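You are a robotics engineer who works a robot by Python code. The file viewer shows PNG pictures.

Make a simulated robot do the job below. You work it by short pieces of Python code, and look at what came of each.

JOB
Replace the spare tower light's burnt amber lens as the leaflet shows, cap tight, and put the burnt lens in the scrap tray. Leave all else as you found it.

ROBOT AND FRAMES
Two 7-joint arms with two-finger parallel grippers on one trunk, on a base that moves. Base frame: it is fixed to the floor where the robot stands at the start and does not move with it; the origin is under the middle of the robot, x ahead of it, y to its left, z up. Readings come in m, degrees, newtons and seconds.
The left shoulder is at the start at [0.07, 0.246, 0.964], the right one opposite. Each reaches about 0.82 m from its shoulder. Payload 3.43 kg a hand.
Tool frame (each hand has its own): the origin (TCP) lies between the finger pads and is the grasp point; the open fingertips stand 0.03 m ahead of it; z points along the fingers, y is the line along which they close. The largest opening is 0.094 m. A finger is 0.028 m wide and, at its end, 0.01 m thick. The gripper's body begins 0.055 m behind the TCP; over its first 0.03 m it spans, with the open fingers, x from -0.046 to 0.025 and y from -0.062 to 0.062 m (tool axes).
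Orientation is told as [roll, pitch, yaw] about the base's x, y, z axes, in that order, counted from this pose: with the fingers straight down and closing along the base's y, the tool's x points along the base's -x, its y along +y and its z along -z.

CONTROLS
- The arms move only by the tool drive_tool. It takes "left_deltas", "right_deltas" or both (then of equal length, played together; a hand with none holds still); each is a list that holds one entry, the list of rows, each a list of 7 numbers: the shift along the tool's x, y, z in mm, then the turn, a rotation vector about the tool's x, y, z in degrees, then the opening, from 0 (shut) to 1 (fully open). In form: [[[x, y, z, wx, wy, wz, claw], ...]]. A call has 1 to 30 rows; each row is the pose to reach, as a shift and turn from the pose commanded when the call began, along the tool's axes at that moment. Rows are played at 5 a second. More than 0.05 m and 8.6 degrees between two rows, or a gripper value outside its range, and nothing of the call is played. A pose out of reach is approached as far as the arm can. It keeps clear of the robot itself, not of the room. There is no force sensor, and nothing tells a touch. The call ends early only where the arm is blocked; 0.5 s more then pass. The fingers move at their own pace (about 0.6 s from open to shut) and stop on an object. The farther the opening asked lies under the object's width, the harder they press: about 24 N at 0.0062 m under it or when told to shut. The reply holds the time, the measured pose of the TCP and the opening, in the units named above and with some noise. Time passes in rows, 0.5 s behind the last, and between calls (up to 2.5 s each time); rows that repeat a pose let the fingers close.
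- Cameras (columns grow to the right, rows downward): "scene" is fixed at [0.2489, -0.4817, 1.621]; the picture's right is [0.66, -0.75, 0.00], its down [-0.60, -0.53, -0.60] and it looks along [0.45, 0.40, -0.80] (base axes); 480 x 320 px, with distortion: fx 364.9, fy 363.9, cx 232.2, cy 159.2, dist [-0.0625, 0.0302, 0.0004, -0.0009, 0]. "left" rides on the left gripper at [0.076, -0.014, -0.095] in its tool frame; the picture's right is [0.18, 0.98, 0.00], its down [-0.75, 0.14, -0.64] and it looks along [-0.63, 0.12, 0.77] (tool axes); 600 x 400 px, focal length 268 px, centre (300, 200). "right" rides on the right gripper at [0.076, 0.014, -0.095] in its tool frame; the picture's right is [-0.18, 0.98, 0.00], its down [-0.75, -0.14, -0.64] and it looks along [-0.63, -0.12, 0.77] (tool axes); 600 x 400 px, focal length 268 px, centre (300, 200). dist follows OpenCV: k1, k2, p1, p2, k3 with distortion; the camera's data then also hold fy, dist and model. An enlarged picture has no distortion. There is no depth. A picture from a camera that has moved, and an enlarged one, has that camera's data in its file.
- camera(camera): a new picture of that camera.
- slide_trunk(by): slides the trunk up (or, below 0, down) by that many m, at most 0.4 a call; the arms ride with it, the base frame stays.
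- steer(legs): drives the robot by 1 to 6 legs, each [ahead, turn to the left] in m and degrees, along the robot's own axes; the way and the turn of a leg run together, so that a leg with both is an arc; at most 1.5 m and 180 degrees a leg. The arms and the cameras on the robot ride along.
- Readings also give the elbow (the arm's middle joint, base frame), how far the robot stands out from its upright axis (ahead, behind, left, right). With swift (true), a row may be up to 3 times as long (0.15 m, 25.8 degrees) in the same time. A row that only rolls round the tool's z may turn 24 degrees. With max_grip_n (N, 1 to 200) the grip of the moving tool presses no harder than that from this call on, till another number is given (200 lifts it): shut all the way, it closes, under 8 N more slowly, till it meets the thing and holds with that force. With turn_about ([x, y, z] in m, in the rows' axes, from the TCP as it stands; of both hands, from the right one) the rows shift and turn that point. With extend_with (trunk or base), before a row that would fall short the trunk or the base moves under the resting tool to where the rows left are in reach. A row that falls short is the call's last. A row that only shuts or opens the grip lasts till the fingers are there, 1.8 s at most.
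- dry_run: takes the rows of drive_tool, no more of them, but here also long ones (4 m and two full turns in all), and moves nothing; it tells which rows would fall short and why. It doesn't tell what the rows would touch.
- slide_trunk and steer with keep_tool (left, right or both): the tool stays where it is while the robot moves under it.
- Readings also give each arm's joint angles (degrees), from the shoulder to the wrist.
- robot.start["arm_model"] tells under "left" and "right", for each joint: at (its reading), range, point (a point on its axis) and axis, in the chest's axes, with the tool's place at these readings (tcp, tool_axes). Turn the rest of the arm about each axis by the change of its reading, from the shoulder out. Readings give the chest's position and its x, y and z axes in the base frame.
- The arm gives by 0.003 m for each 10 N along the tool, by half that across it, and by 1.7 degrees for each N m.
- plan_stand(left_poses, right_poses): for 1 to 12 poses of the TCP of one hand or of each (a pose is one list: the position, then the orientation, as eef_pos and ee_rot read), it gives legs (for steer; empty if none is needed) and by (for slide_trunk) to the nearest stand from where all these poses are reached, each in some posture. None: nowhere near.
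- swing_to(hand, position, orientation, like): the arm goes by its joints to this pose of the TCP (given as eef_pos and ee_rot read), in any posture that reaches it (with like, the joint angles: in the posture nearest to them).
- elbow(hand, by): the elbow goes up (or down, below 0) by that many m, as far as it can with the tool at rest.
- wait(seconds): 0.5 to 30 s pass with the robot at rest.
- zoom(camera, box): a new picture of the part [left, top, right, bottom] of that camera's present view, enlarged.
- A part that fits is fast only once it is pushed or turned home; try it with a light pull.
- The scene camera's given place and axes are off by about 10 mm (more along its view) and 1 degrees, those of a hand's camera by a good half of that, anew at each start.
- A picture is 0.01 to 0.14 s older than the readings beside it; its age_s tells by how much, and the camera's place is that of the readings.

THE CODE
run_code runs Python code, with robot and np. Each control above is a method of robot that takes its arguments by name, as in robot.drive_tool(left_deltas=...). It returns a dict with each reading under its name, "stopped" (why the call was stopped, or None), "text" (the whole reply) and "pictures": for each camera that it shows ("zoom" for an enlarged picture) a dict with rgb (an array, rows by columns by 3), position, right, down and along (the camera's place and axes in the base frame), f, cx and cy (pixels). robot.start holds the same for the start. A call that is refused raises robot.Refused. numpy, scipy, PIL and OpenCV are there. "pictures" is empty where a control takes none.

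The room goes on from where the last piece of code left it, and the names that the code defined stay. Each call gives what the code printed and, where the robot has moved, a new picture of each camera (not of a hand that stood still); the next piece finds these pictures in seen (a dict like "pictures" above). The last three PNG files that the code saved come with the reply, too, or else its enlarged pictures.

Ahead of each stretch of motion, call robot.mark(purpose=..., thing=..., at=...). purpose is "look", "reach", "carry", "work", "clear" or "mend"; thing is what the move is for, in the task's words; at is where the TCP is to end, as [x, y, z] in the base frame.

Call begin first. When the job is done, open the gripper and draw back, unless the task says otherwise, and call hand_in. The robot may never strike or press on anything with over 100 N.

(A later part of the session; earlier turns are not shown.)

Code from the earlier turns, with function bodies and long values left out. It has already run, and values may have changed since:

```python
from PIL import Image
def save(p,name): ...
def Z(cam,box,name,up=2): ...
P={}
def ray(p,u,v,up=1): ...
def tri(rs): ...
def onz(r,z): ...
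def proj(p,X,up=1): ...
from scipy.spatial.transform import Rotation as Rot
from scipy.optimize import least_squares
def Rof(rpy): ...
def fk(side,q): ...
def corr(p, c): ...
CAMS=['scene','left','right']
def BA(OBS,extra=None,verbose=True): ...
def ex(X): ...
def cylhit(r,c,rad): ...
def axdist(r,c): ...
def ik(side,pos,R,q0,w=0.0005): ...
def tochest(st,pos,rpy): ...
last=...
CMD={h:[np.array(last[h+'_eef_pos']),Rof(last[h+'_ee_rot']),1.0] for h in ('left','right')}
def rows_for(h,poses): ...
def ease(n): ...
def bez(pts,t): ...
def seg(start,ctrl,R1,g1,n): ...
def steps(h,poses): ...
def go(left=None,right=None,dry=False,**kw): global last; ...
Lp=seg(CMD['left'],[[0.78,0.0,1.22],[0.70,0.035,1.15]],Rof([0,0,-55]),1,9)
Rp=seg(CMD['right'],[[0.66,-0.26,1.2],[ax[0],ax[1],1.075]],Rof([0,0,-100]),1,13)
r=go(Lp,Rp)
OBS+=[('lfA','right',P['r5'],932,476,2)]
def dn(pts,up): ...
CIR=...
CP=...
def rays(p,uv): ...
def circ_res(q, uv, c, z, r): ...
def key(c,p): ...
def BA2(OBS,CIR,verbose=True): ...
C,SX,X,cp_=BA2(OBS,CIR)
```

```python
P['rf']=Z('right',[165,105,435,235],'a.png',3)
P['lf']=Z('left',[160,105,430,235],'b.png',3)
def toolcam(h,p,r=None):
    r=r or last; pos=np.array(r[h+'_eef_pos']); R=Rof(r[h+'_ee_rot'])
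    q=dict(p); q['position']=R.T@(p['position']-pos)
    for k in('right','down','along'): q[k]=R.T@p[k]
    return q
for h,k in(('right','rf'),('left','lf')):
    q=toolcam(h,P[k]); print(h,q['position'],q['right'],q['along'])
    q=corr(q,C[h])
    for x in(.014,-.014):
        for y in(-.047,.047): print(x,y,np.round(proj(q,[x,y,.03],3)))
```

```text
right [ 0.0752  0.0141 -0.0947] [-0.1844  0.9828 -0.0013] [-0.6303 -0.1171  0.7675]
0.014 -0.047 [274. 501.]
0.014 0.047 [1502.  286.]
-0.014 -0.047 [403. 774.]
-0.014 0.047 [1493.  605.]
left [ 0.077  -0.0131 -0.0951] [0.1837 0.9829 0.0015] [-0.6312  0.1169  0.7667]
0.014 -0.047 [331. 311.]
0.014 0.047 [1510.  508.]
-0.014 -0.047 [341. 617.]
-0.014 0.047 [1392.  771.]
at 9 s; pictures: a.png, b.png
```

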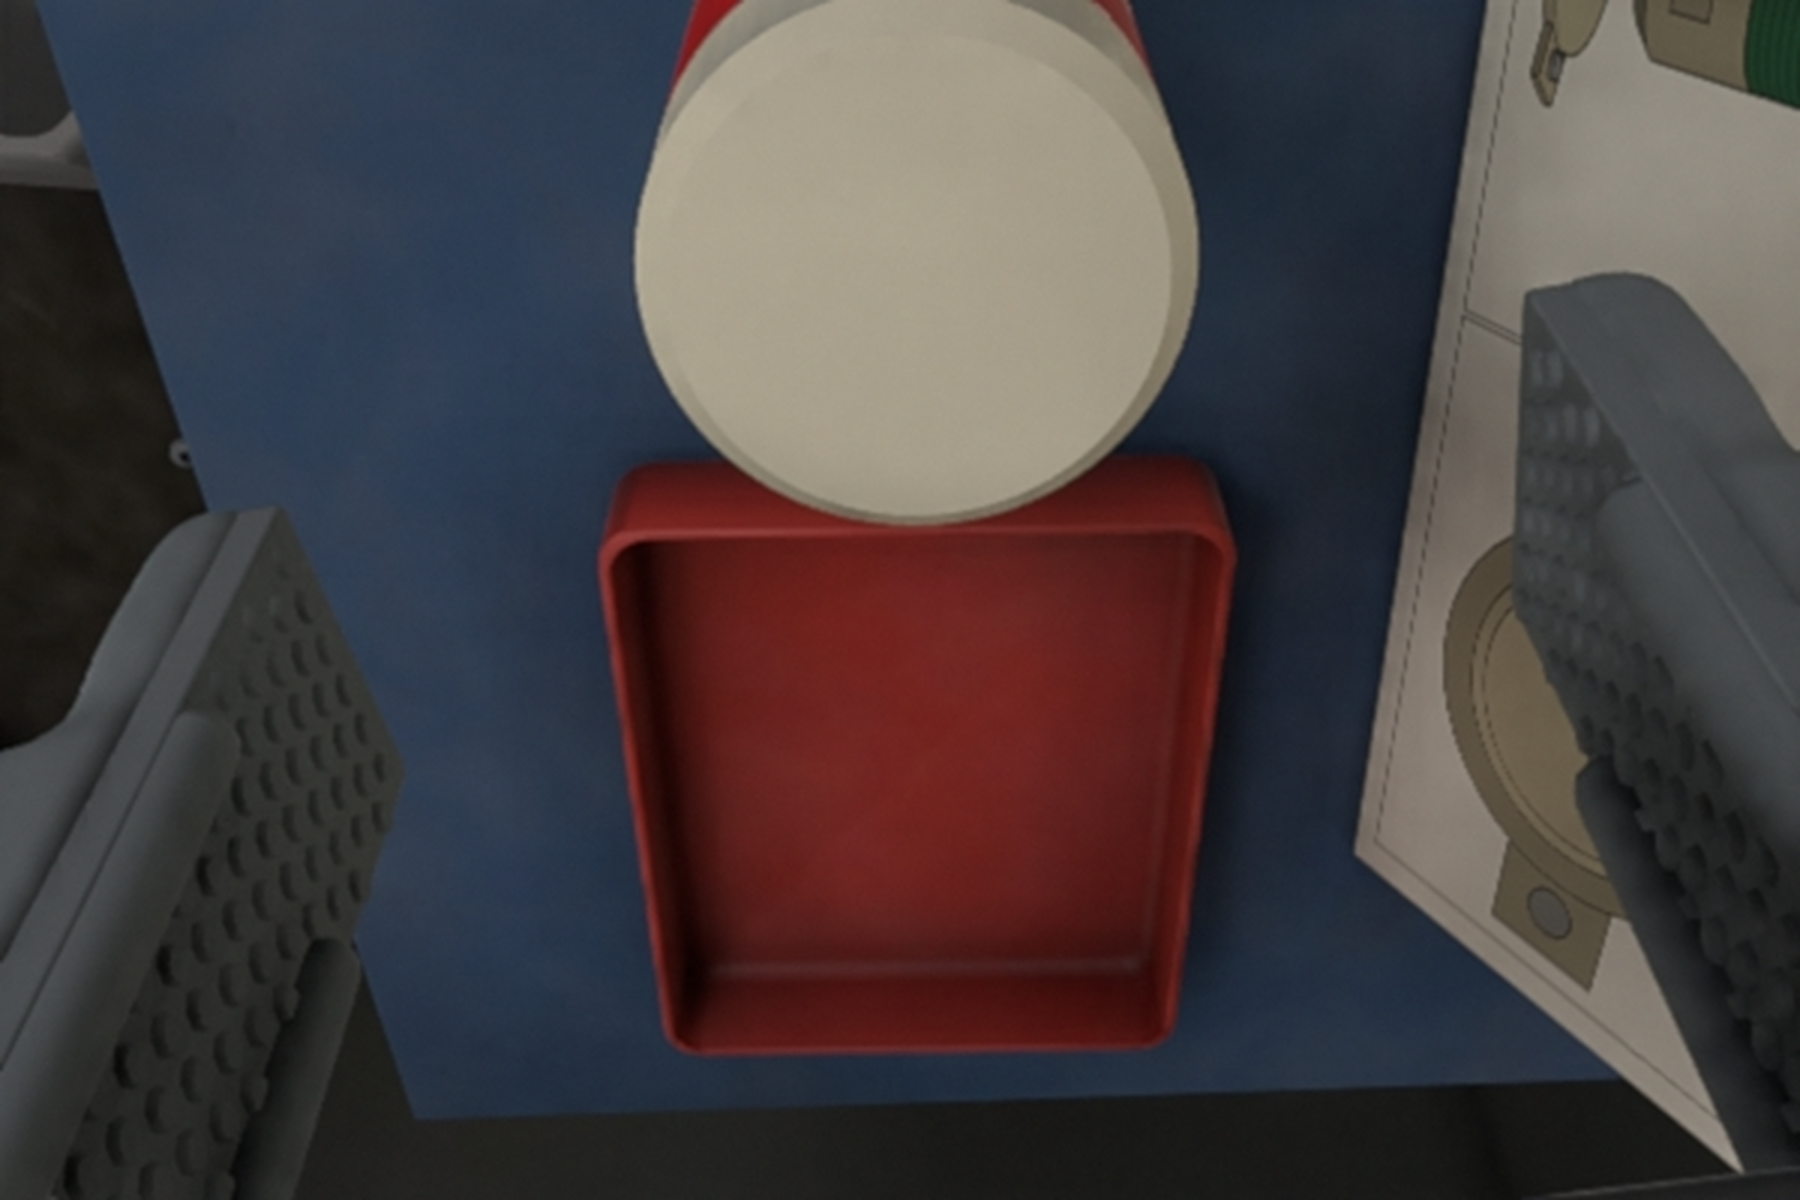

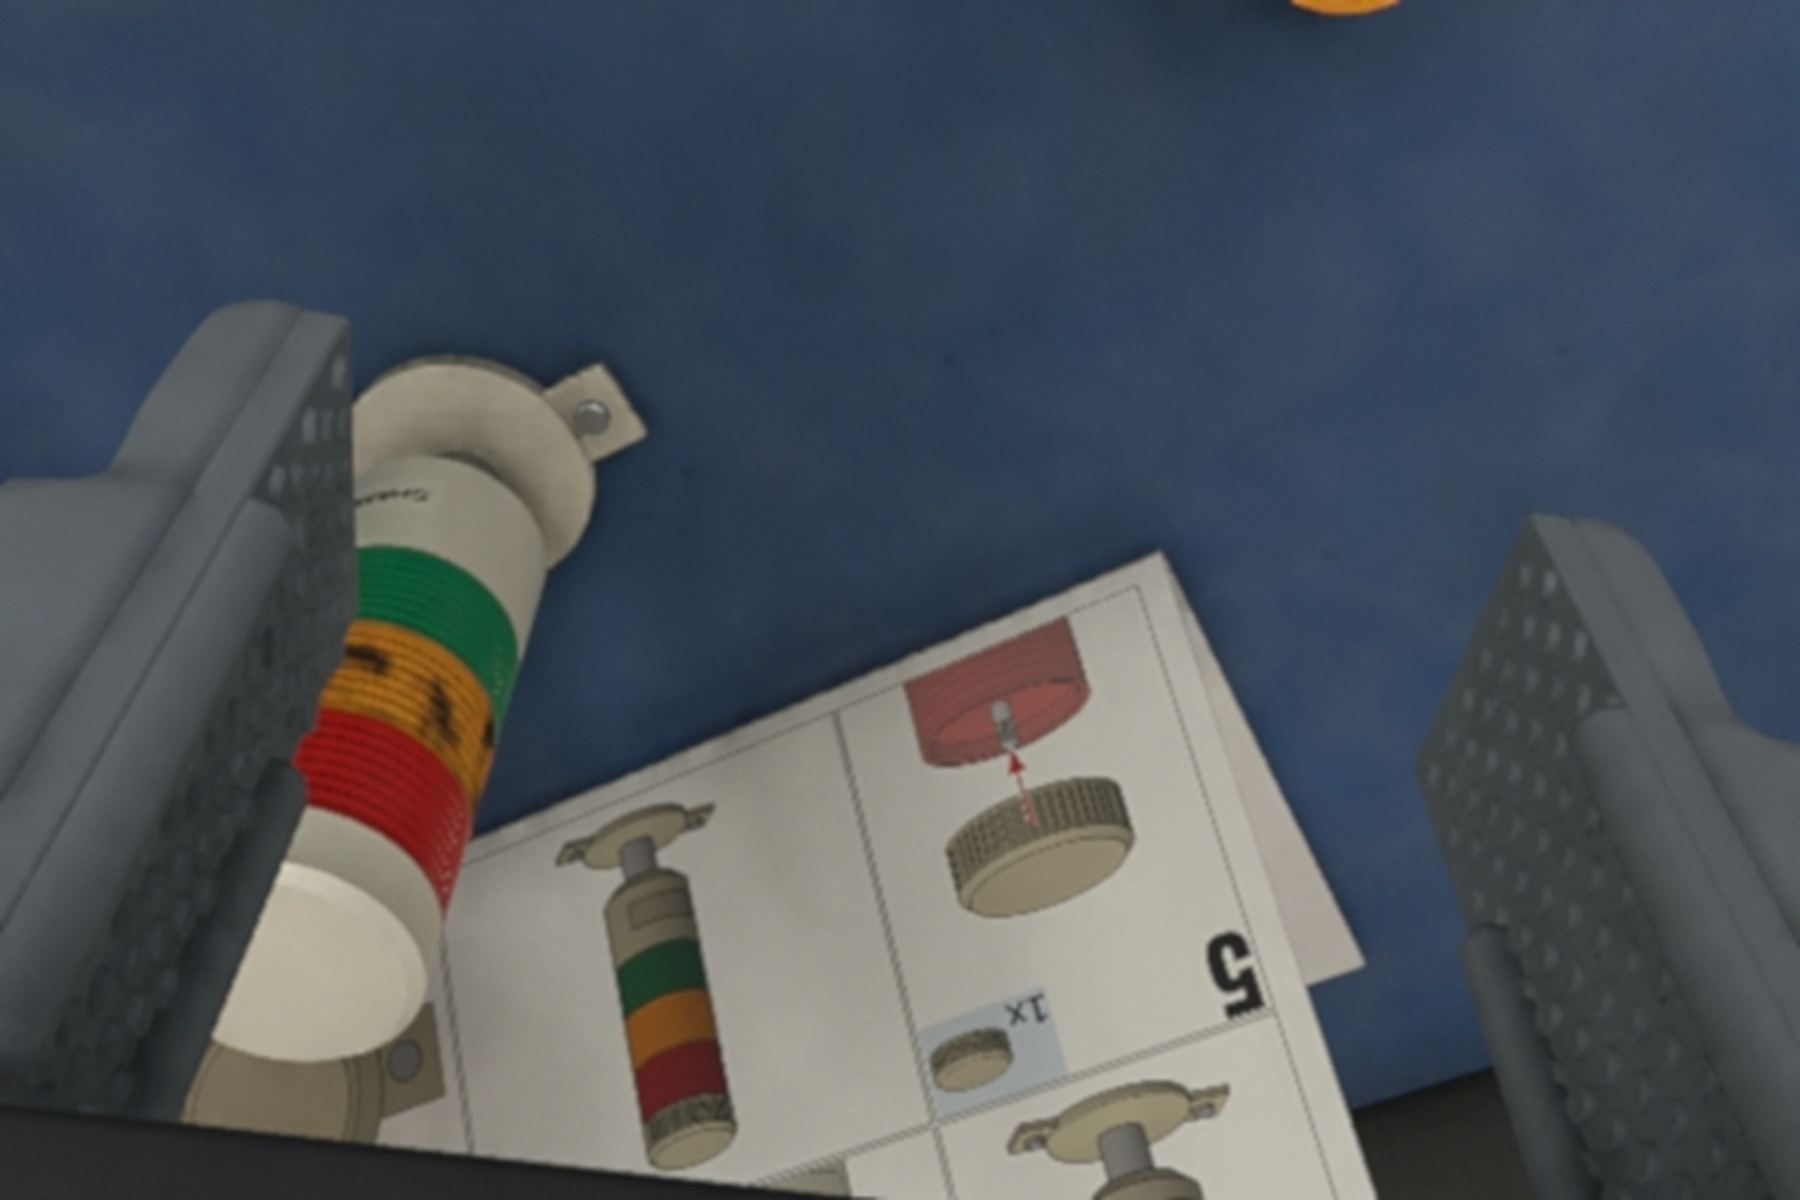

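```python
def nomcam(h,p):
    s=1 if h=='right' else -1
    a=np.radians(10.5); e=np.radians(40)
    al=np.array([-np.sin(e)*np.cos(a),-s*np.sin(e)*np.sin(a),np.cos(e)]); ri=np.array([-s*np.sin(a),np.cos(a),0])
    q=dict(p); q['position']=np.array([.076,s*.014,-.095]); q['along']=al;q['right']=ri;q['down']=np.cross(al,ri); return q
FING={'right':(P['rf'],[(277,507),(1526,293),(403,770),(1514,610)]),'left':(P['lf'],[(346,319),(1535,515),(357,620),(1417,770)])}
FP=[[.014,-.047,.03],[.014,.047,.03],[-.014,-.047,.03],[-.014,.047,.03]]
def fing_res(Cc):
    r=[]
    for h,(p,uv) in FING.items():
        q=corr(nomcam(h,p),Cc[h])
        for Xf,(u,v) in zip(FP,uv):
            a,b=proj(q,Xf,3); r+=[(a-u)/3.,(b-v)/3.]
    return r
import inspect
def BA2(OBS,CIR,verbose=True):
    names=sorted({o[0] for o in OBS}); cn=sorted({c[0] for c in CIR})
    st=sorted({key(o[1],o[2]) for o in OBS+CIR if o[1]!='scene'})
    sig=np.r_[[.006,.006,.01],[np.radians(.6)]*3,[.0035]*3,[np.radians(.35)]*3,[.0035]*3,[np.radians(.35)]*3]
    ssig=np.r_[[.0008]*3,[np.radians(.1)]*3]
    x0=np.r_[np.ravel([C[c] for c in CAMS]),np.zeros(6*len(st)),np.ravel([X[n] if n in X else tri([ray(o[2],o[3],o[4],o[5]) for o in OBS if o[0]==n])[0] for n in names]),np.ravel([CP[n] for n in cn])]
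    i1=18+6*len(st); i2=i1+3*len(names)
    def unpack(x):
        return ({c:x[6*i:6*i+6] for i,c in enumerate(CAMS)},{k:x[18+6*i:24+6*i] for i,k in enumerate(st)},{n:x[i1+3*i:i1+3*i+3] for i,n in enumerate(names)},{n:x[i2+2*i:i2+2*i+2] for i,n in enumerate(cn)})
    def res(x):
        Cc,Sx,Xx,Cx=unpack(x); r=[]; cache={}
        def cp(c,p):
            k=key(c,p)
            if k not in cache: cache[k]=corr(p,Cc[c]+Sx.get(k,0))
            q=dict(cache[k]); q['f'],q['cx'],q['cy']=p['f'],p['cx'],p['cy']; return q
        for n,c,p,u,v,up in OBS:
            q=cp(c,p); a,b=proj(q,Xx[n],up); d=np.linalg.norm(Xx[n]-q['position']); s=p['f']*up*(0.0003/d+0.0005)
            r+=[(a-u)/s,(b-v)/s]
        a0=(Xx['boltL']+Xx['boltR'])[:2]/2
        for n,c,p,uv in CIR:
            e,d=circ_res(cp(c,p),uv,Xx['hole'][:2] if n.startswith('new') else a0,*Cx[n])
            r+=list(e/(0.0001+0.0005*d)/max(1,np.sqrt(len(uv)/6)))
        r+=ex(Xx)+fing_res(Cc)
        r+=[(Cx[n][1]-Cx['redB'][1])/.0002 for n in cn if n in('ambB','grnB','newO','capB','capO','redT','ambT','grnT')]
        return np.r_[r,x[:18]/sig,x[18:i1]/np.tile(ssig,len(st))]
    s=least_squares(res,x0,x_scale=0.001,loss='soft_l1',max_nfev=15)
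    Cc,Sx,Xx,Cx=unpack(s.x); sd=np.sqrt(np.diag(np.linalg.inv(s.jac.T@s.jac))); Cs,_,Xs,Cxs=unpack(sd)
    if verbose:
        print('cost',s.cost,'max',np.abs(s.fun).max(),len(s.fun),np.round(fing_res(Cc),1))
        for c in Cc: print(c,Cc[c][:3]*1000,np.degrees(Cc[c][3:]),'sd',(Cs[c][:3]*1000).round(1))
        for k in Sx: print(k[0],np.array(k[1:]),(Sx[k][:3]*1000).round(1),np.degrees(Sx[k][3:]).round(2))
        for n in names:
            if n[:2] not in('lf','ta'): print(n,Xx[n],Xs[n])
        for n in cn: print(n,Cx[n],Cxs[n])
        print('axis',(Xx['boltL']+Xx['boltR'])[:2]/2)
    return Cc,Sx,Xx,Cx
C,SX,X,cp_=BA2(OBS,CIR); CP.update(cp_); ax=(X['boltL']+X['boltR'])[:2]/2
from scipy.ndimage import map_coordinates,gaussian_filter
from PIL import ImageDraw
def projN(q,Xs):
    d=Xs-q['position']; z=d@q['along']
    return np.c_[q['cx']+q['f']*(d@q['right'])/z,q['cy']+q['f']*(d@q['down'])/z]
def edges(q,c,z,r,angs,w):
    im=gaussian_filter(np.asarray(q['rgb'],float),(1,1,0)); a=np.radians(angs)
    f=lambda rr,a:projN(q,np.c_[c[0]+rr*np.cos(a),c[1]+rr*np.sin(a),np.full(len(a),z)])
    u=f(r,a); t=f(r,a+.01)-u; n=np.c_[t[:,1],-t[:,0]]; n/=np.linalg.norm(n,axis=1)[:,None]
    s=np.arange(-w,w+.01,.25); out=[]
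    for ui,ni in zip(u,n):
        pts=ui+s[:,None]*ni
        if pts.min()<1 or pts[:,0].max()>im.shape[1]-2 or pts[:,1].max()>im.shape[0]-2: continue
        pr=np.stack([map_coordinates(im[...,k],[pts[:,1],pts[:,0]],order=3,prefilter=False) for k in range(3)],1)
        g=np.linalg.norm(np.gradient(pr,axis=0),axis=1); i=g.argmax()
        if 0<i<len(s)-1 and g[i]>0.3: out.append(pts[i])
    return np.array(out)
def fitcirc(q,c,z,r,angs,w=8,free='z',show=None):
    x=np.array([c[0],c[1],z,r])
    for ww in (w,max(2.5,w/2),2.5):
        uv=edges(q,x[:2],x[2],x[3],angs,ww)
        idx=[0,1]+([2] if 'z' in free else [])+([3] if 'r' in free else [])
        def f(y):
            xx=x.copy(); xx[idx]=y; return circ_res(q,uv,xx[:2],xx[2],xx[3])[0]/1e-4
        s=least_squares(f,x[idx],loss='cauchy',x_scale=1e-3); x[idx]=s.x
    if show:
        im=Image.fromarray(np.asarray(q['rgb']).astype(np.uint8)); im=im.resize((im.width*2,im.height*2),Image.LANCZOS); d=ImageDraw.Draw(im)
        for u,v in uv*2+.5: d.ellipse([u-2,v-2,u+2,v+2],fill='cyan')
        a=np.linspace(0,2*np.pi,100); d.line([tuple(p) for p in projN(q,np.c_[x[0]+x[3]*np.cos(a),x[1]+x[3]*np.sin(a),np.full(100,x[2])])*2+.5],fill='magenta'); im.save(show)
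    return x,len(uv),round(float(np.median(np.abs(s.fun)))*.1,3)
def tcam(h,p): return corr(nomcam(h,p),C[h])
print(fitcirc(tcam('right',P['r5']),[0,0],0.079,0.0281,np.arange(0,360,6),w=12,show='a.png'))
```

```text
cost 29.125814632897594 max 3.2748020976058947 237 [ 0.  -1.1 -0.2 -0.8  1.2  3.3 -0.8  1.   0.5 -0.9  0.2 -1.2 -0.3  1.1
 -0.7  2.1]
scene [15.1852  2.4618  2.789 ] [-0.124   0.1176 -1.1026] sd [2.5 2.6 2.3]
left [-0.3818 -1.2425 -2.4687] [0.2631 0.1204 0.253 ] sd [0.4 0.5 0.4]
right [-1.3475 -2.2544  4.0196] [-0.0716  0.2696  0.1801] sd [0.4 0.3 0.4]
left [0.4893 0.1904 1.241 ] [-0.2 -0.1  0.3] [-0.01  0.05  0.03]
left [0.645  0.0899 1.2455] [-0. -0. -0.] [ 0.04 -0.03 -0.01]
left [ 0.7718 -0.083   1.3502] [ 0.2  0.  -0.1] [ 0.    0.01 -0.01]
right [ 0.3042 -0.1726  1.2443] [-0.3  0.2 -0.6] [-0.04 -0.04  0.09]
right [ 0.4522 -0.338   1.3568] [ 0.2 -0.9 -0.1] [ 0.01  0.1  -0.07]
right [ 0.7588 -0.1039  1.1675] [0.5 0.1 0. ] [ 0.05 -0.    0.02]
boltL [ 0.7466 -0.1367  0.7996] [0.0008 0.0007 0.0015]
boltR [ 0.7206 -0.217   0.7996] [0.0008 0.0007 0.0015]
gFR [0.6982 0.2679 0.7919] [0.0017 0.0013 0.0027]
hole [0.773  0.0953 0.8257] [0.001  0.0008 0.0017]
tFL [0.6945 0.2575 0.7936] [0.0014 0.0012 0.0017]
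tFR [ 0.4612 -0.4678  0.7932] [0.0011 0.0015 0.0025]
ambB [0.9116 0.0281] [0.0012 0.0002]
capB [0.9761 0.0281] [0.001  0.0002]
capI [0.9953 0.0251] [0.001  0.0002]
capO [0.9922 0.0281] [0.0009 0.0001]
grnB [0.8803 0.028 ] [0.0013 0.0002]
newO [0.8322 0.0281] [0.0017 0.0002]
redB [0.9444 0.0281] [0.0011 0.0002]
axis [ 0.7336 -0.1768]
(array([0.0004, 0.0012, 0.0803, 0.0281]), 58, 0.051)
at 9 s; pictures: a.png
```

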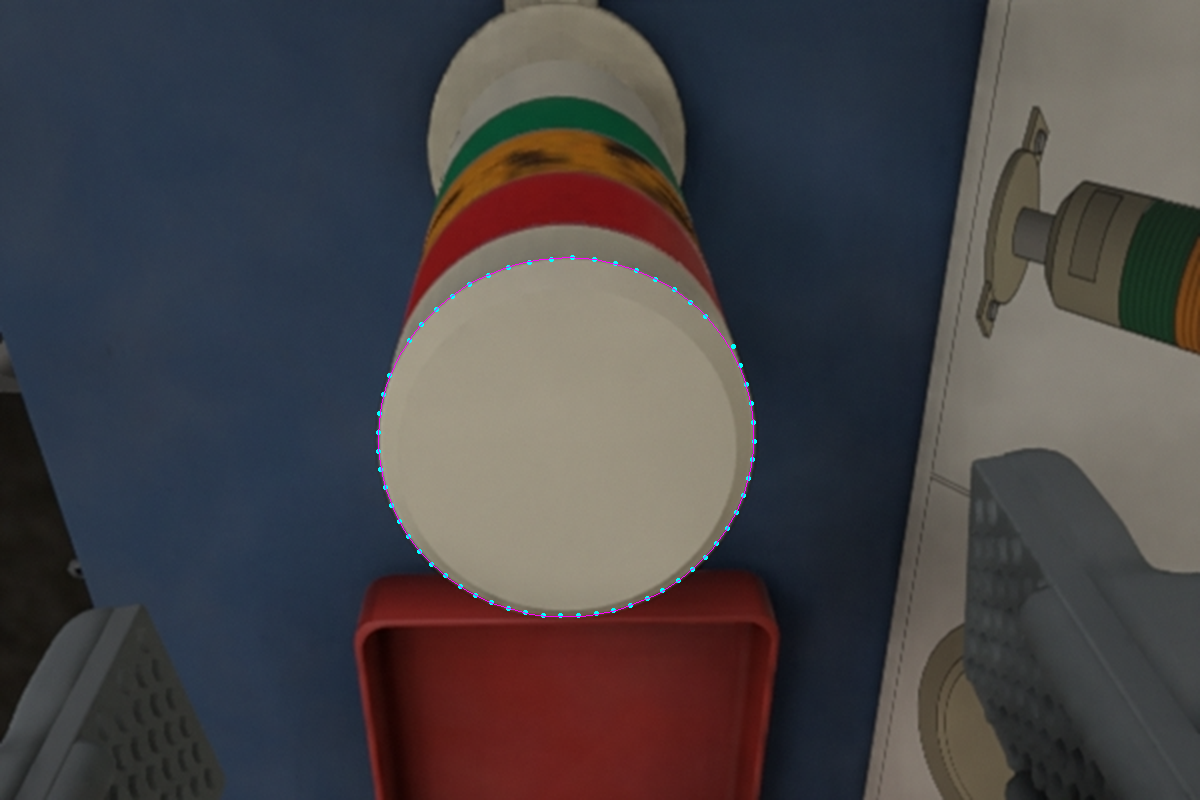

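```python
Rm=Rof([-0.05,-0.15,-99.9])
CMD['right']=[np.array([*ax,0.9922])-Rm@np.array([0.0004,0.0012,0.0803]),Rm,1.0]; print(CMD['right'][0])
Rp=seg(CMD['right'],[[ax[0],ax[1],1.04],[ax[0],ax[1],1.0088]],Rof([0,0,-108]),0.75,5)
r=go(right=Rp)
P['r8']=robot.zoom(camera='right',box=[190,90,410,250])['pictures']['zoom']
print(fitcirc(tcam('right',P['r8']),[0,0],0.0166,0.0281,np.r_[-50:50:4,130:230:4],w=14,show='a.png'))
print(r['text'])
```

```text
[ 0.7325 -0.1768  1.0725]
right cmd [ 0.7336 -0.1768  1.0088] got [0.7351, -0.1774, 1.0111] [-0.1, 0.0, -108.2] w 0.0712 q [137.5, -14.8, 44.8, 65.6, 5.5, -89.1, 158.7]
t 10.1 stopped None chest [0.2448, -0.0522, 1.0726]
(array([-0.0003, -0.0019,  0.0166,  0.0281]), 49, 0.008)
time_s: 10.1
left_eef_pos: [0.7005, 0.0349, 1.1506]
left_ee_rot: [0.3, 0.0, -54.8]
left_gripper_width: 0.0941
left_joint angles: [169.8, 54.6, 44.1, 110.2, -0.3, -127.7, 57.5]
left_elbow: [0.5537, 0.3251, 1.2479]
right_eef_pos: [0.7351, -0.1774, 1.0111]
right_ee_rot: [-0.1, 0.0, -108.2]
right_gripper_width: 0.0712
right_joint angles: [137.5, -14.8, 44.8, 65.6, 5.5, -89.1, 158.7]
right_elbow: [0.4314, -0.3016, 1.262]
right joints allow a turn about the tool's z of: [0.0, -360.0]
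trunk travel left (down, up): [-0.653, 0.187]
robot x, y, heading: [0.2498, -0.0536, -24.4]
stands out: [0.551, 0.272, 0.55, 0.313]
chest position: [0.2448, -0.0522, 1.0726]
chest axes: [[0.9103, -0.414, 0.0], [0.414, 0.9103, -0.0002], [0.0001, 0.0002, 1.0]]
at 10 s; pictures: scene, right, a.png
```

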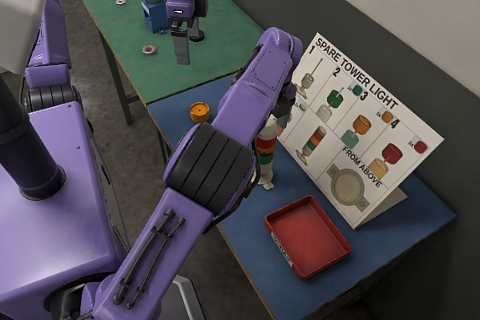

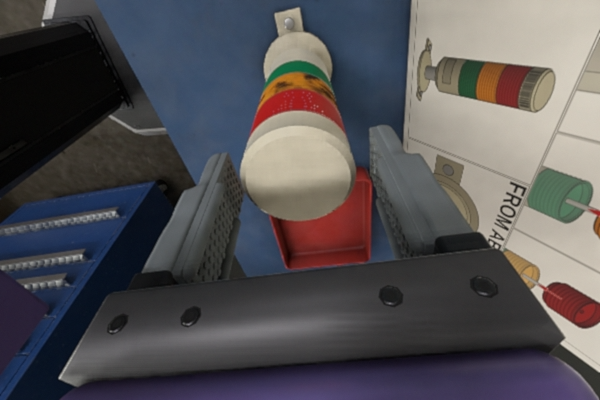

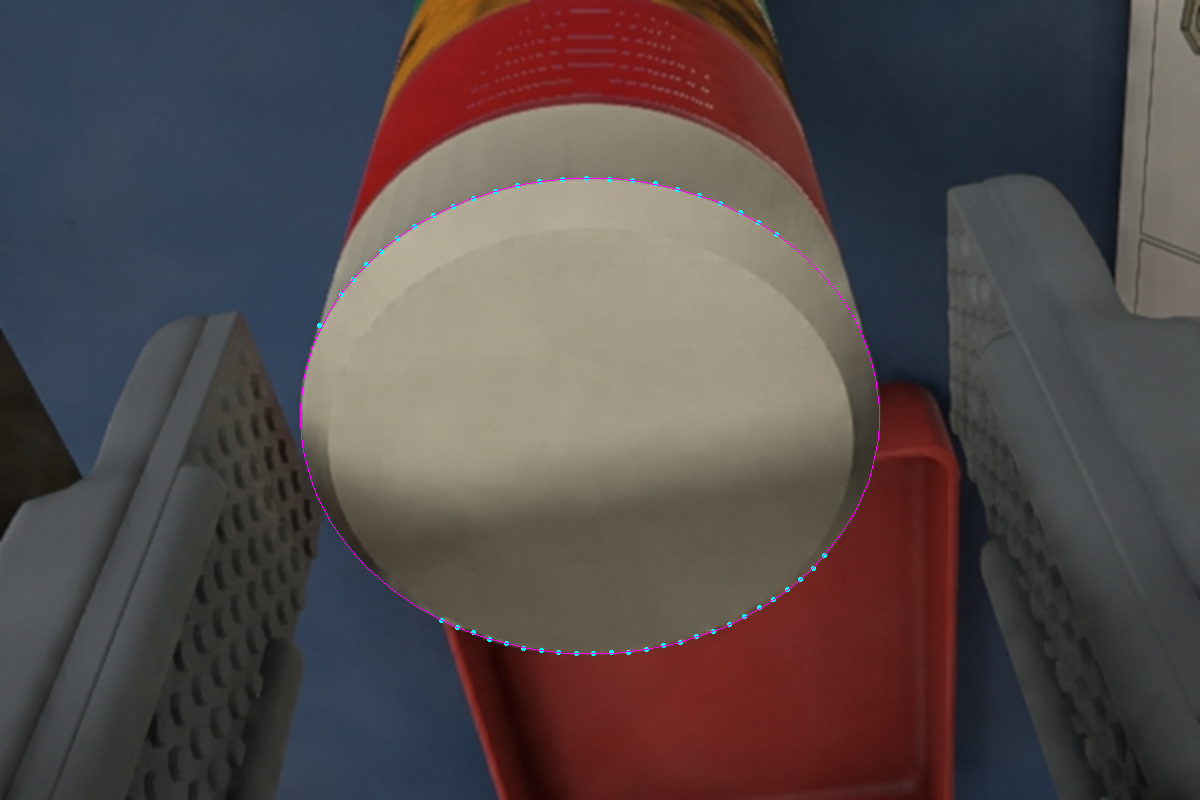

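```python
def shifted(h,d,g=None,dz=0):
    p,R,g0=CMD[h]; return [p+R@np.array(d)/1000,R@Rot.from_euler('z',dz,degrees=True).as_matrix(),g0 if g is None else g]
a=shifted('right',[-0.2,-1.5,0],0.66); b=[a[0],a[1],0.0]
r=go(right=[a,b])
P['r9']=robot.zoom(camera='right',box=[190,90,410,250])['pictures']['zoom']
print(fitcirc(tcam('right',P['r9']),[0,0],0.0166,0.0281,np.r_[-50:50:4,140:220:4],w=14,show='a.png'))
P['l8']=Z('left',[180,125,290,255],'b.png')
def roll(h,ang,n,dzmm=0,g=None):
    return [shifted(h,[0,0,dzmm*t],g,ang*t) for t in ease(n)]
def rollrows(ang,n,dzmm,g,t=None):
    t=ease(n) if t is None else t
    return [[[0.,0.,float(dzmm*k),0.,0.,float(ang*k),float(g)] for k in t]]
print(robot.dry_run(right_deltas=rollrows(-320,18,-2,0))['text'])
```

```text
right cmd [ 0.7321 -0.1766  1.0088] got [0.7343, -0.1752, 1.0093] [-0.1, 0.1, -108.1] w 0.0554 q [137.7, -14.8, 44.9, 66.0, 5.6, -89.0, 158.7]
t 11.1 stopped None chest [0.2449, -0.0524, 1.0726]
(array([-0.0006, -0.0002,  0.0166,  0.0281]), 45, 0.004)
every row is in reach
at 11 s; pictures: scene, right, a.png, b.png
```

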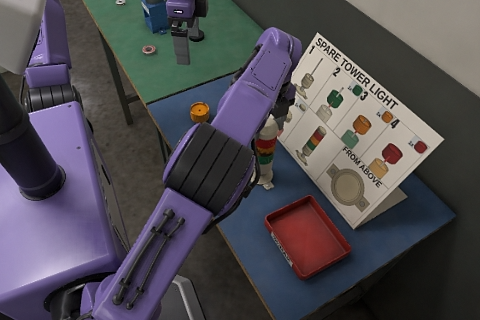

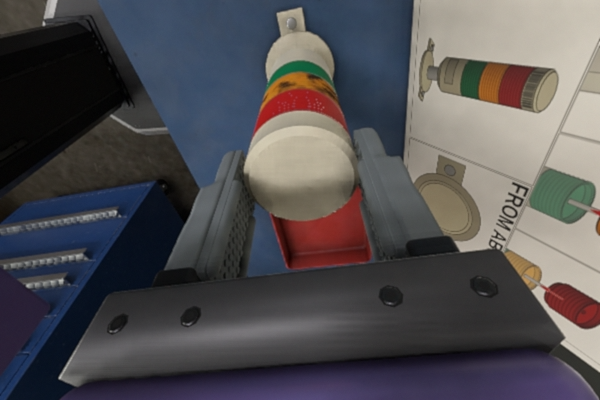

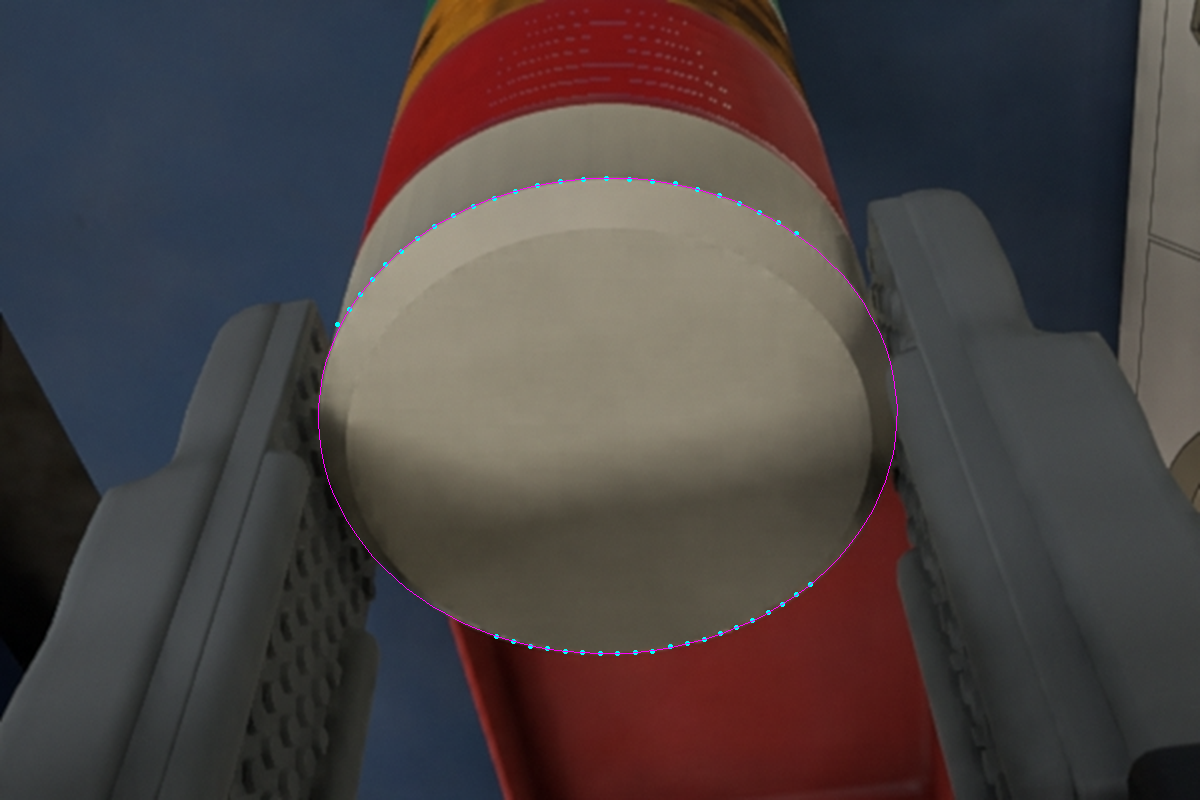

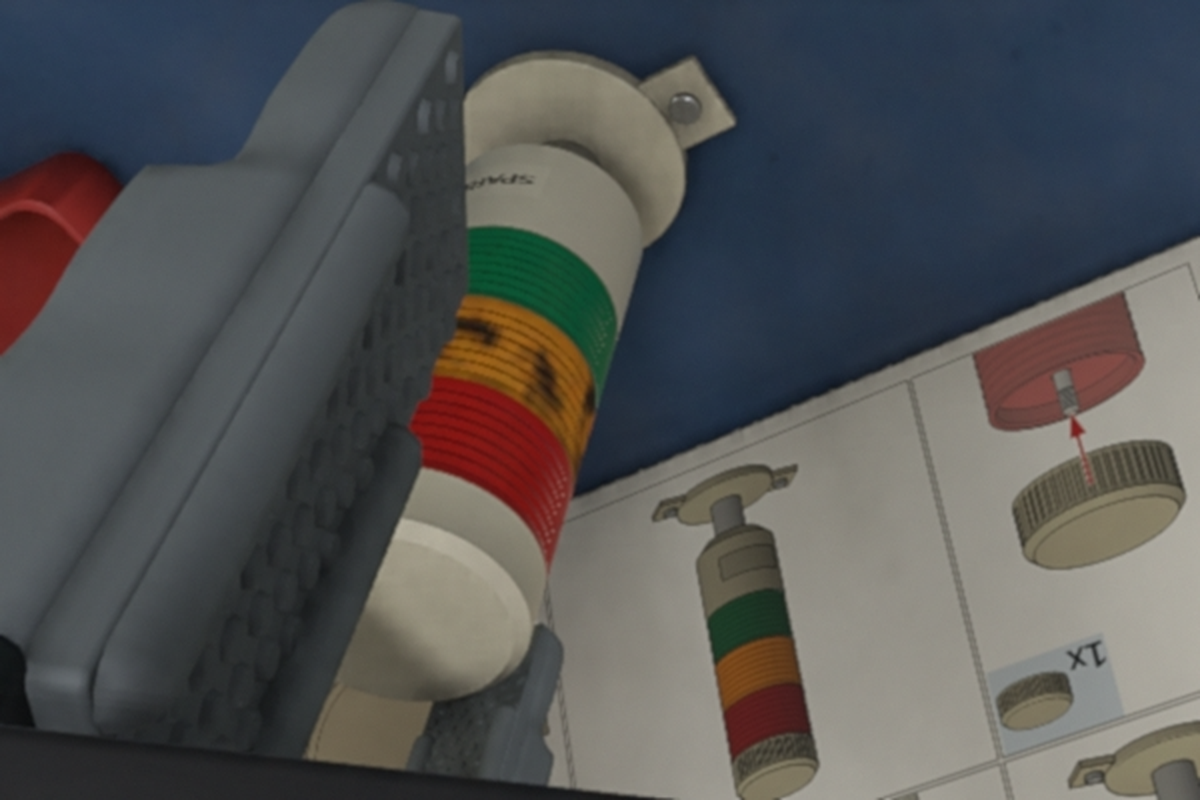

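```python
CAPHOME=[CMD['right'][0].copy(),CMD['right'][1].copy()]
def turn(h,ang,n,dzmm,g,t=None,**kw):
    global last
    r=robot.drive_tool(**{h+'_deltas':rollrows(ang,n,dzmm,g,t)},**kw); last=r
    CMD[h]=shifted(h,[0,0,dzmm],g,ang); print(r['text']); return r
robot.mark(purpose='work',thing='tower light cap (unscrew)',at=[0.7336,-0.1765,1.011])
r=turn('right',-320,19,-2,0)
P['r10']=robot.zoom(camera='right',box=[190,90,410,250])['pictures']['zoom']
print(fitcirc(tcam('right',P['r10']),[0,0],0.0166,0.0281,np.r_[-50:50:4,140:220:4],w=14,show='a.png'))
P['l9']=Z('left',[180,125,290,255],'b.png')
```

```text
time_s: 15.5
left_eef_pos: [0.7003, 0.0351, 1.1504]
left_ee_rot: [0.3, 0.0, -54.8]
left_gripper_width: 0.0941
left_joint angles: [170.0, 54.2, 44.1, 109.6, 0.3, -128.1, 57.5]
left_elbow: [0.5522, 0.3223, 1.2458]
right_eef_pos: [0.7341, -0.1753, 1.011]
right_ee_rot: [-0.2, -0.2, -147.8]
right_gripper_width: 0.0553
right_joint angles: [93.2, -4.3, 109.5, 65.5, -41.0, -140.1, -113.2]
right_elbow: [0.4874, -0.3804, 1.0943]
right joints allow a turn about the tool's z of: [300.0, -70.0]
trunk travel left (down, up): [-0.653, 0.187]
robot x, y, heading: [0.2497, -0.0536, -24.4]
stands out: [0.574, 0.272, 0.549, 0.309]
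chest position: [0.2456, -0.0519, 1.0699]
chest axes: [[0.9103, -0.4141, 0.0003], [0.4141, 0.9103, -0.0003], [-0.0001, 0.0004, 1.0]]
(array([-0.001 , -0.0002,  0.017 ,  0.0281]), 44, 0.014)
at 15 s; pictures: scene, right, a.png, b.png
```

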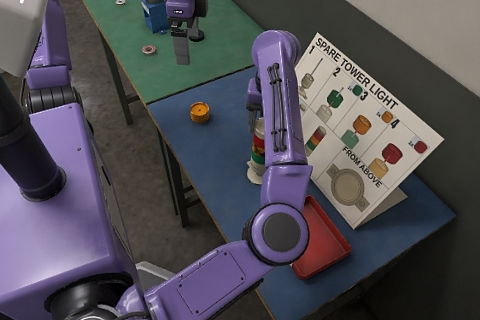

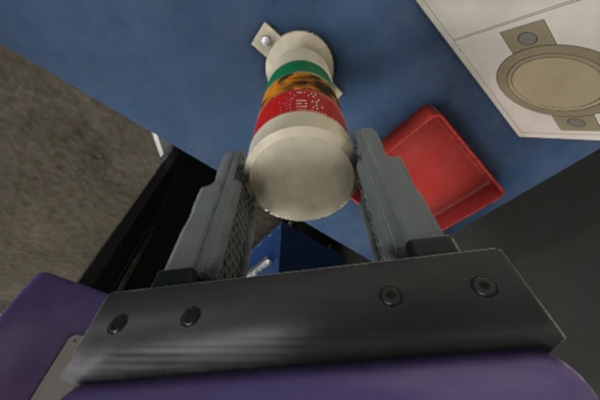

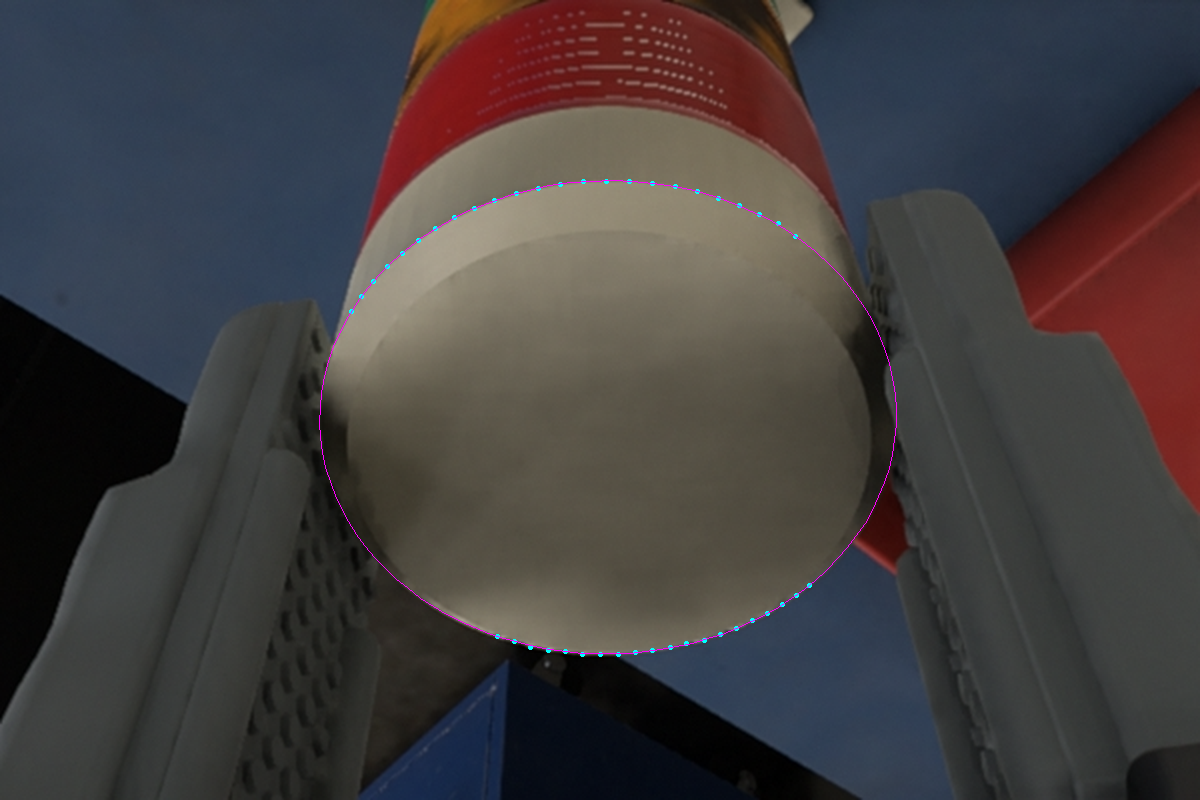

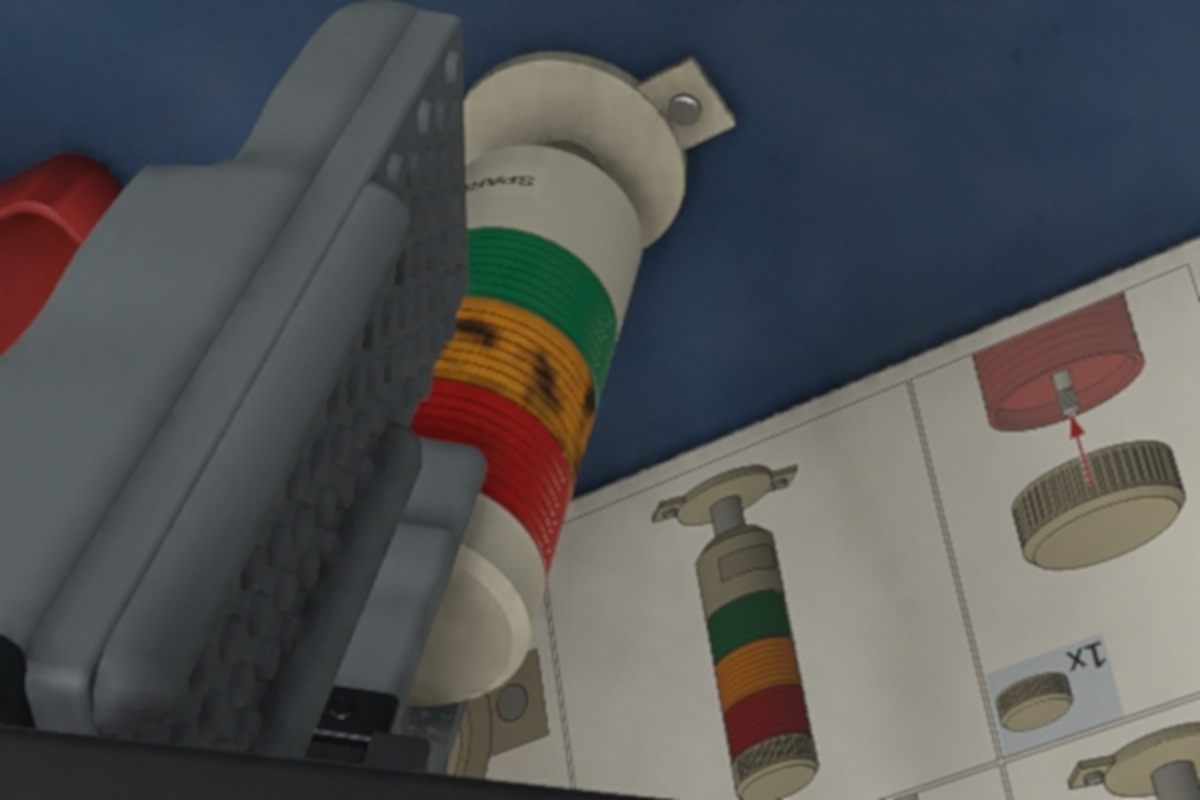

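```python
def tiers(h,p,z0):
    q=tcam(h,p); out={}
    return q
for k in ('r9','r10'):
    q=tcam('right',P[k])
    x,_,_=fitcirc(q,[0,0],0.0166,0.0281,np.r_[-50:50:4,140:220:4],w=14)
    # near-side edges: height of each boundary, with the centre held at the cap's
    for nm,z in (('capB',0.0327),('redB',0.0644)):
        uv=edges(q,x[:2],z+0.0005,0.0281,np.arange(-35,36,3),7)
        if len(uv):
            s=least_squares(lambda y:circ_res(q,uv,x[:2],y[0],0.0281)[0]/1e-4,[z],loss='cauchy',x_scale=1e-3); print(k,nm,x,s.x,len(uv))
for k in ('l8','l9'):
    q=corr(P[k],C['left']); print(k,q['position'])
    a=np.degrees(np.arctan2(*(q['position'][:2]-ax)[::-1]))
    uv=edges(q,ax,0.993,0.0281,a+np.r_[-170:-110:4],8)
    s=least_squares(lambda y:circ_res(q,uv,ax,y[0],0.0281)[0]/1e-4,[0.993],loss='cauchy',x_scale=1e-3); print(' capO',s.x,len(uv))
    uv=edges(q,ax,0.9444,0.0281,a+np.r_[-30:30:4],5)
    s=least_squares(lambda y:circ_res(q,uv,ax,y[0],0.0281)[0]/1e-4,[0.944],loss='cauchy',x_scale=1e-3); print(' redB',s.x,len(uv))
Z('scene',[240,105,290,175],'a.png',3)
Z('right',[270,70,340,135],'b.png',2)
```

```text
r9 capB [-0.0006 -0.0002  0.0166  0.0281] [0.0329] 24
r9 redB [-0.0006 -0.0002  0.0166  0.0281] [0.0647] 7
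r10 capB [-0.001  -0.0002  0.017   0.0281] [0.0333] 24
r10 redB [-0.001  -0.0002  0.017   0.0281] [0.0682] 9
l8 [0.643  0.0913 1.2467]
 capO [0.993] 15
 redB [0.9446] 15
l9 [0.6427 0.0917 1.2464]
 capO [0.9938] 15
 redB [0.9445] 13
at 15 s; pictures: a.png, b.png
```

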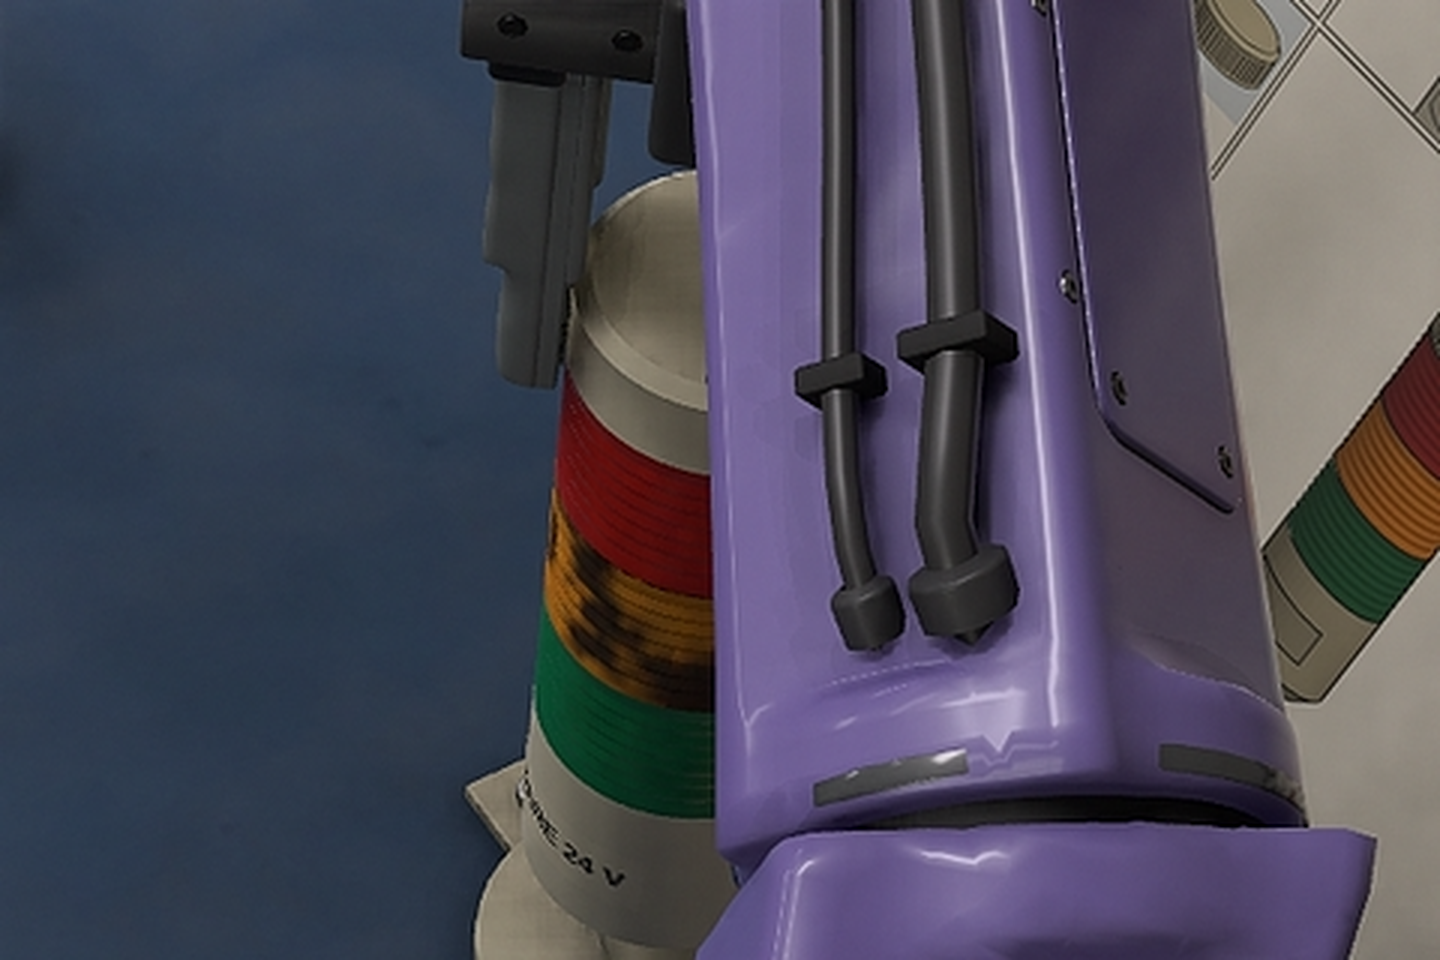

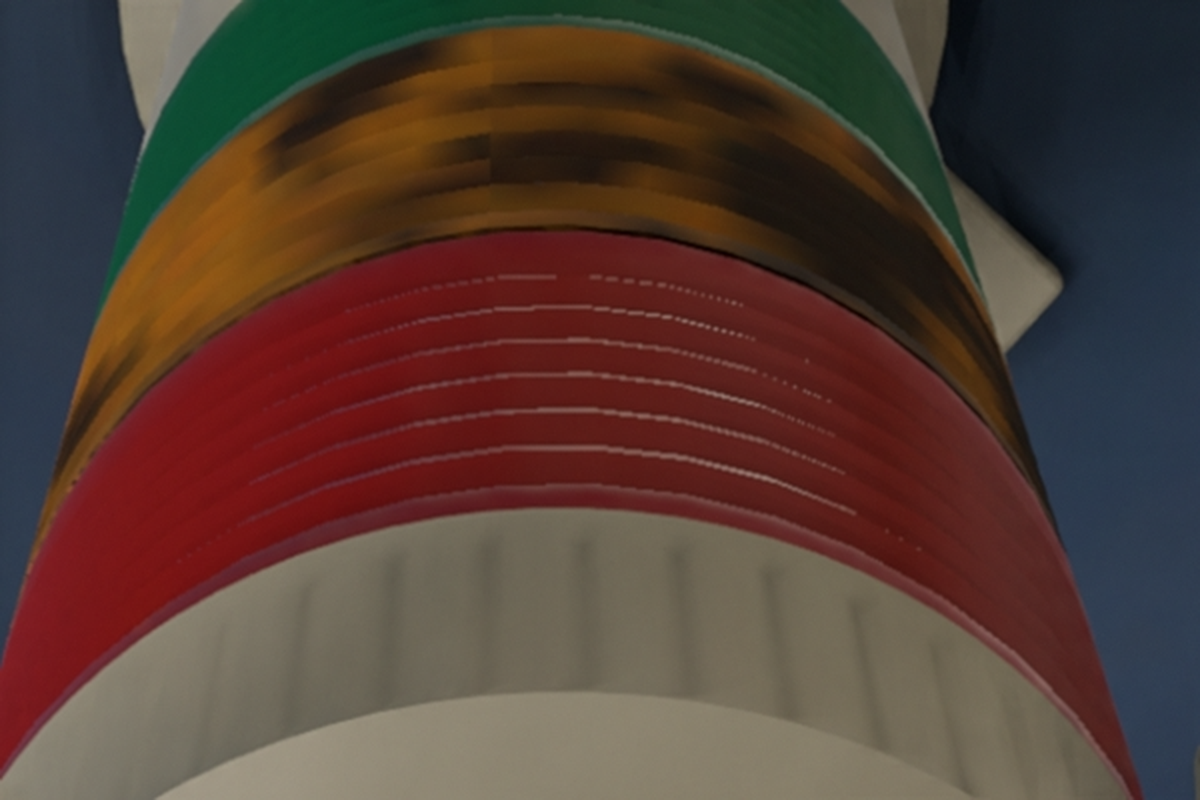

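```python
P['rib0']=robot.zoom(camera='right',box=[270,70,340,135])['pictures']['zoom']
r=turn('right',-50,4,-3,0)
P['r11']=robot.zoom(camera='right',box=[190,70,410,250])['pictures']['zoom']
print(fitcirc(tcam('right',P['r11']),[0,0],0.017,0.0281,np.r_[-50:50:4,140:220:4],w=14,show='a.png'))
P['l10']=Z('left',[180,125,290,255],'b.png')
P['rib1']=Z('right',[270,70,340,135],'c.png',2)
def capz(p):
    q=corr(p,C['left']); a=np.degrees(np.arctan2(*(q['position'][:2]-ax)[::-1]))
    uv=edges(q,ax,0.995,0.0281,a+np.r_[-170:-110:4],12)
    s=least_squares(lambda y:circ_res(q,uv,ax,y[0],0.0281)[0]/1e-4,[0.995],loss='cauchy',x_scale=1e-3); print(' capO',s.x,len(uv))
capz(P['l10'])
```

```text
time_s: 16.8
left_eef_pos: [0.7007, 0.0352, 1.1504]
left_ee_rot: [0.3, 0.0, -54.8]
left_gripper_width: 0.0941
left_joint angles: [169.7, 54.7, 44.1, 110.4, -0.6, -127.5, 57.4]
left_elbow: [0.5539, 0.3264, 1.2533]
right_eef_pos: [0.7345, -0.1756, 1.0112]
right_ee_rot: [-0.2, 0.0, -98.0]
right_gripper_width: 0.0553
right_joint angles: [89.0, -5.5, 114.6, 66.1, -42.4, -146.6, -158.3]
right_elbow: [0.4912, -0.3743, 1.0795]
right joints allow a turn about the tool's z of: [320.0, -20.0]
trunk travel left (down, up): [-0.653, 0.187]
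robot x, y, heading: [0.2497, -0.0536, -24.4]
stands out: [0.555, 0.272, 0.551, 0.309]
chest position: [0.2467, -0.0527, 1.0747]
chest axes: [[0.9103, -0.4139, -0.0005], [0.4139, 0.9103, -0.0004], [0.0006, 0.0002, 1.0]]
(array([-0.0009, -0.0002,  0.0168,  0.0281]), 45, 0.004)
 capO [0.9945] 15
at 17 s; pictures: scene, right, a.png, b.png, c.png
```

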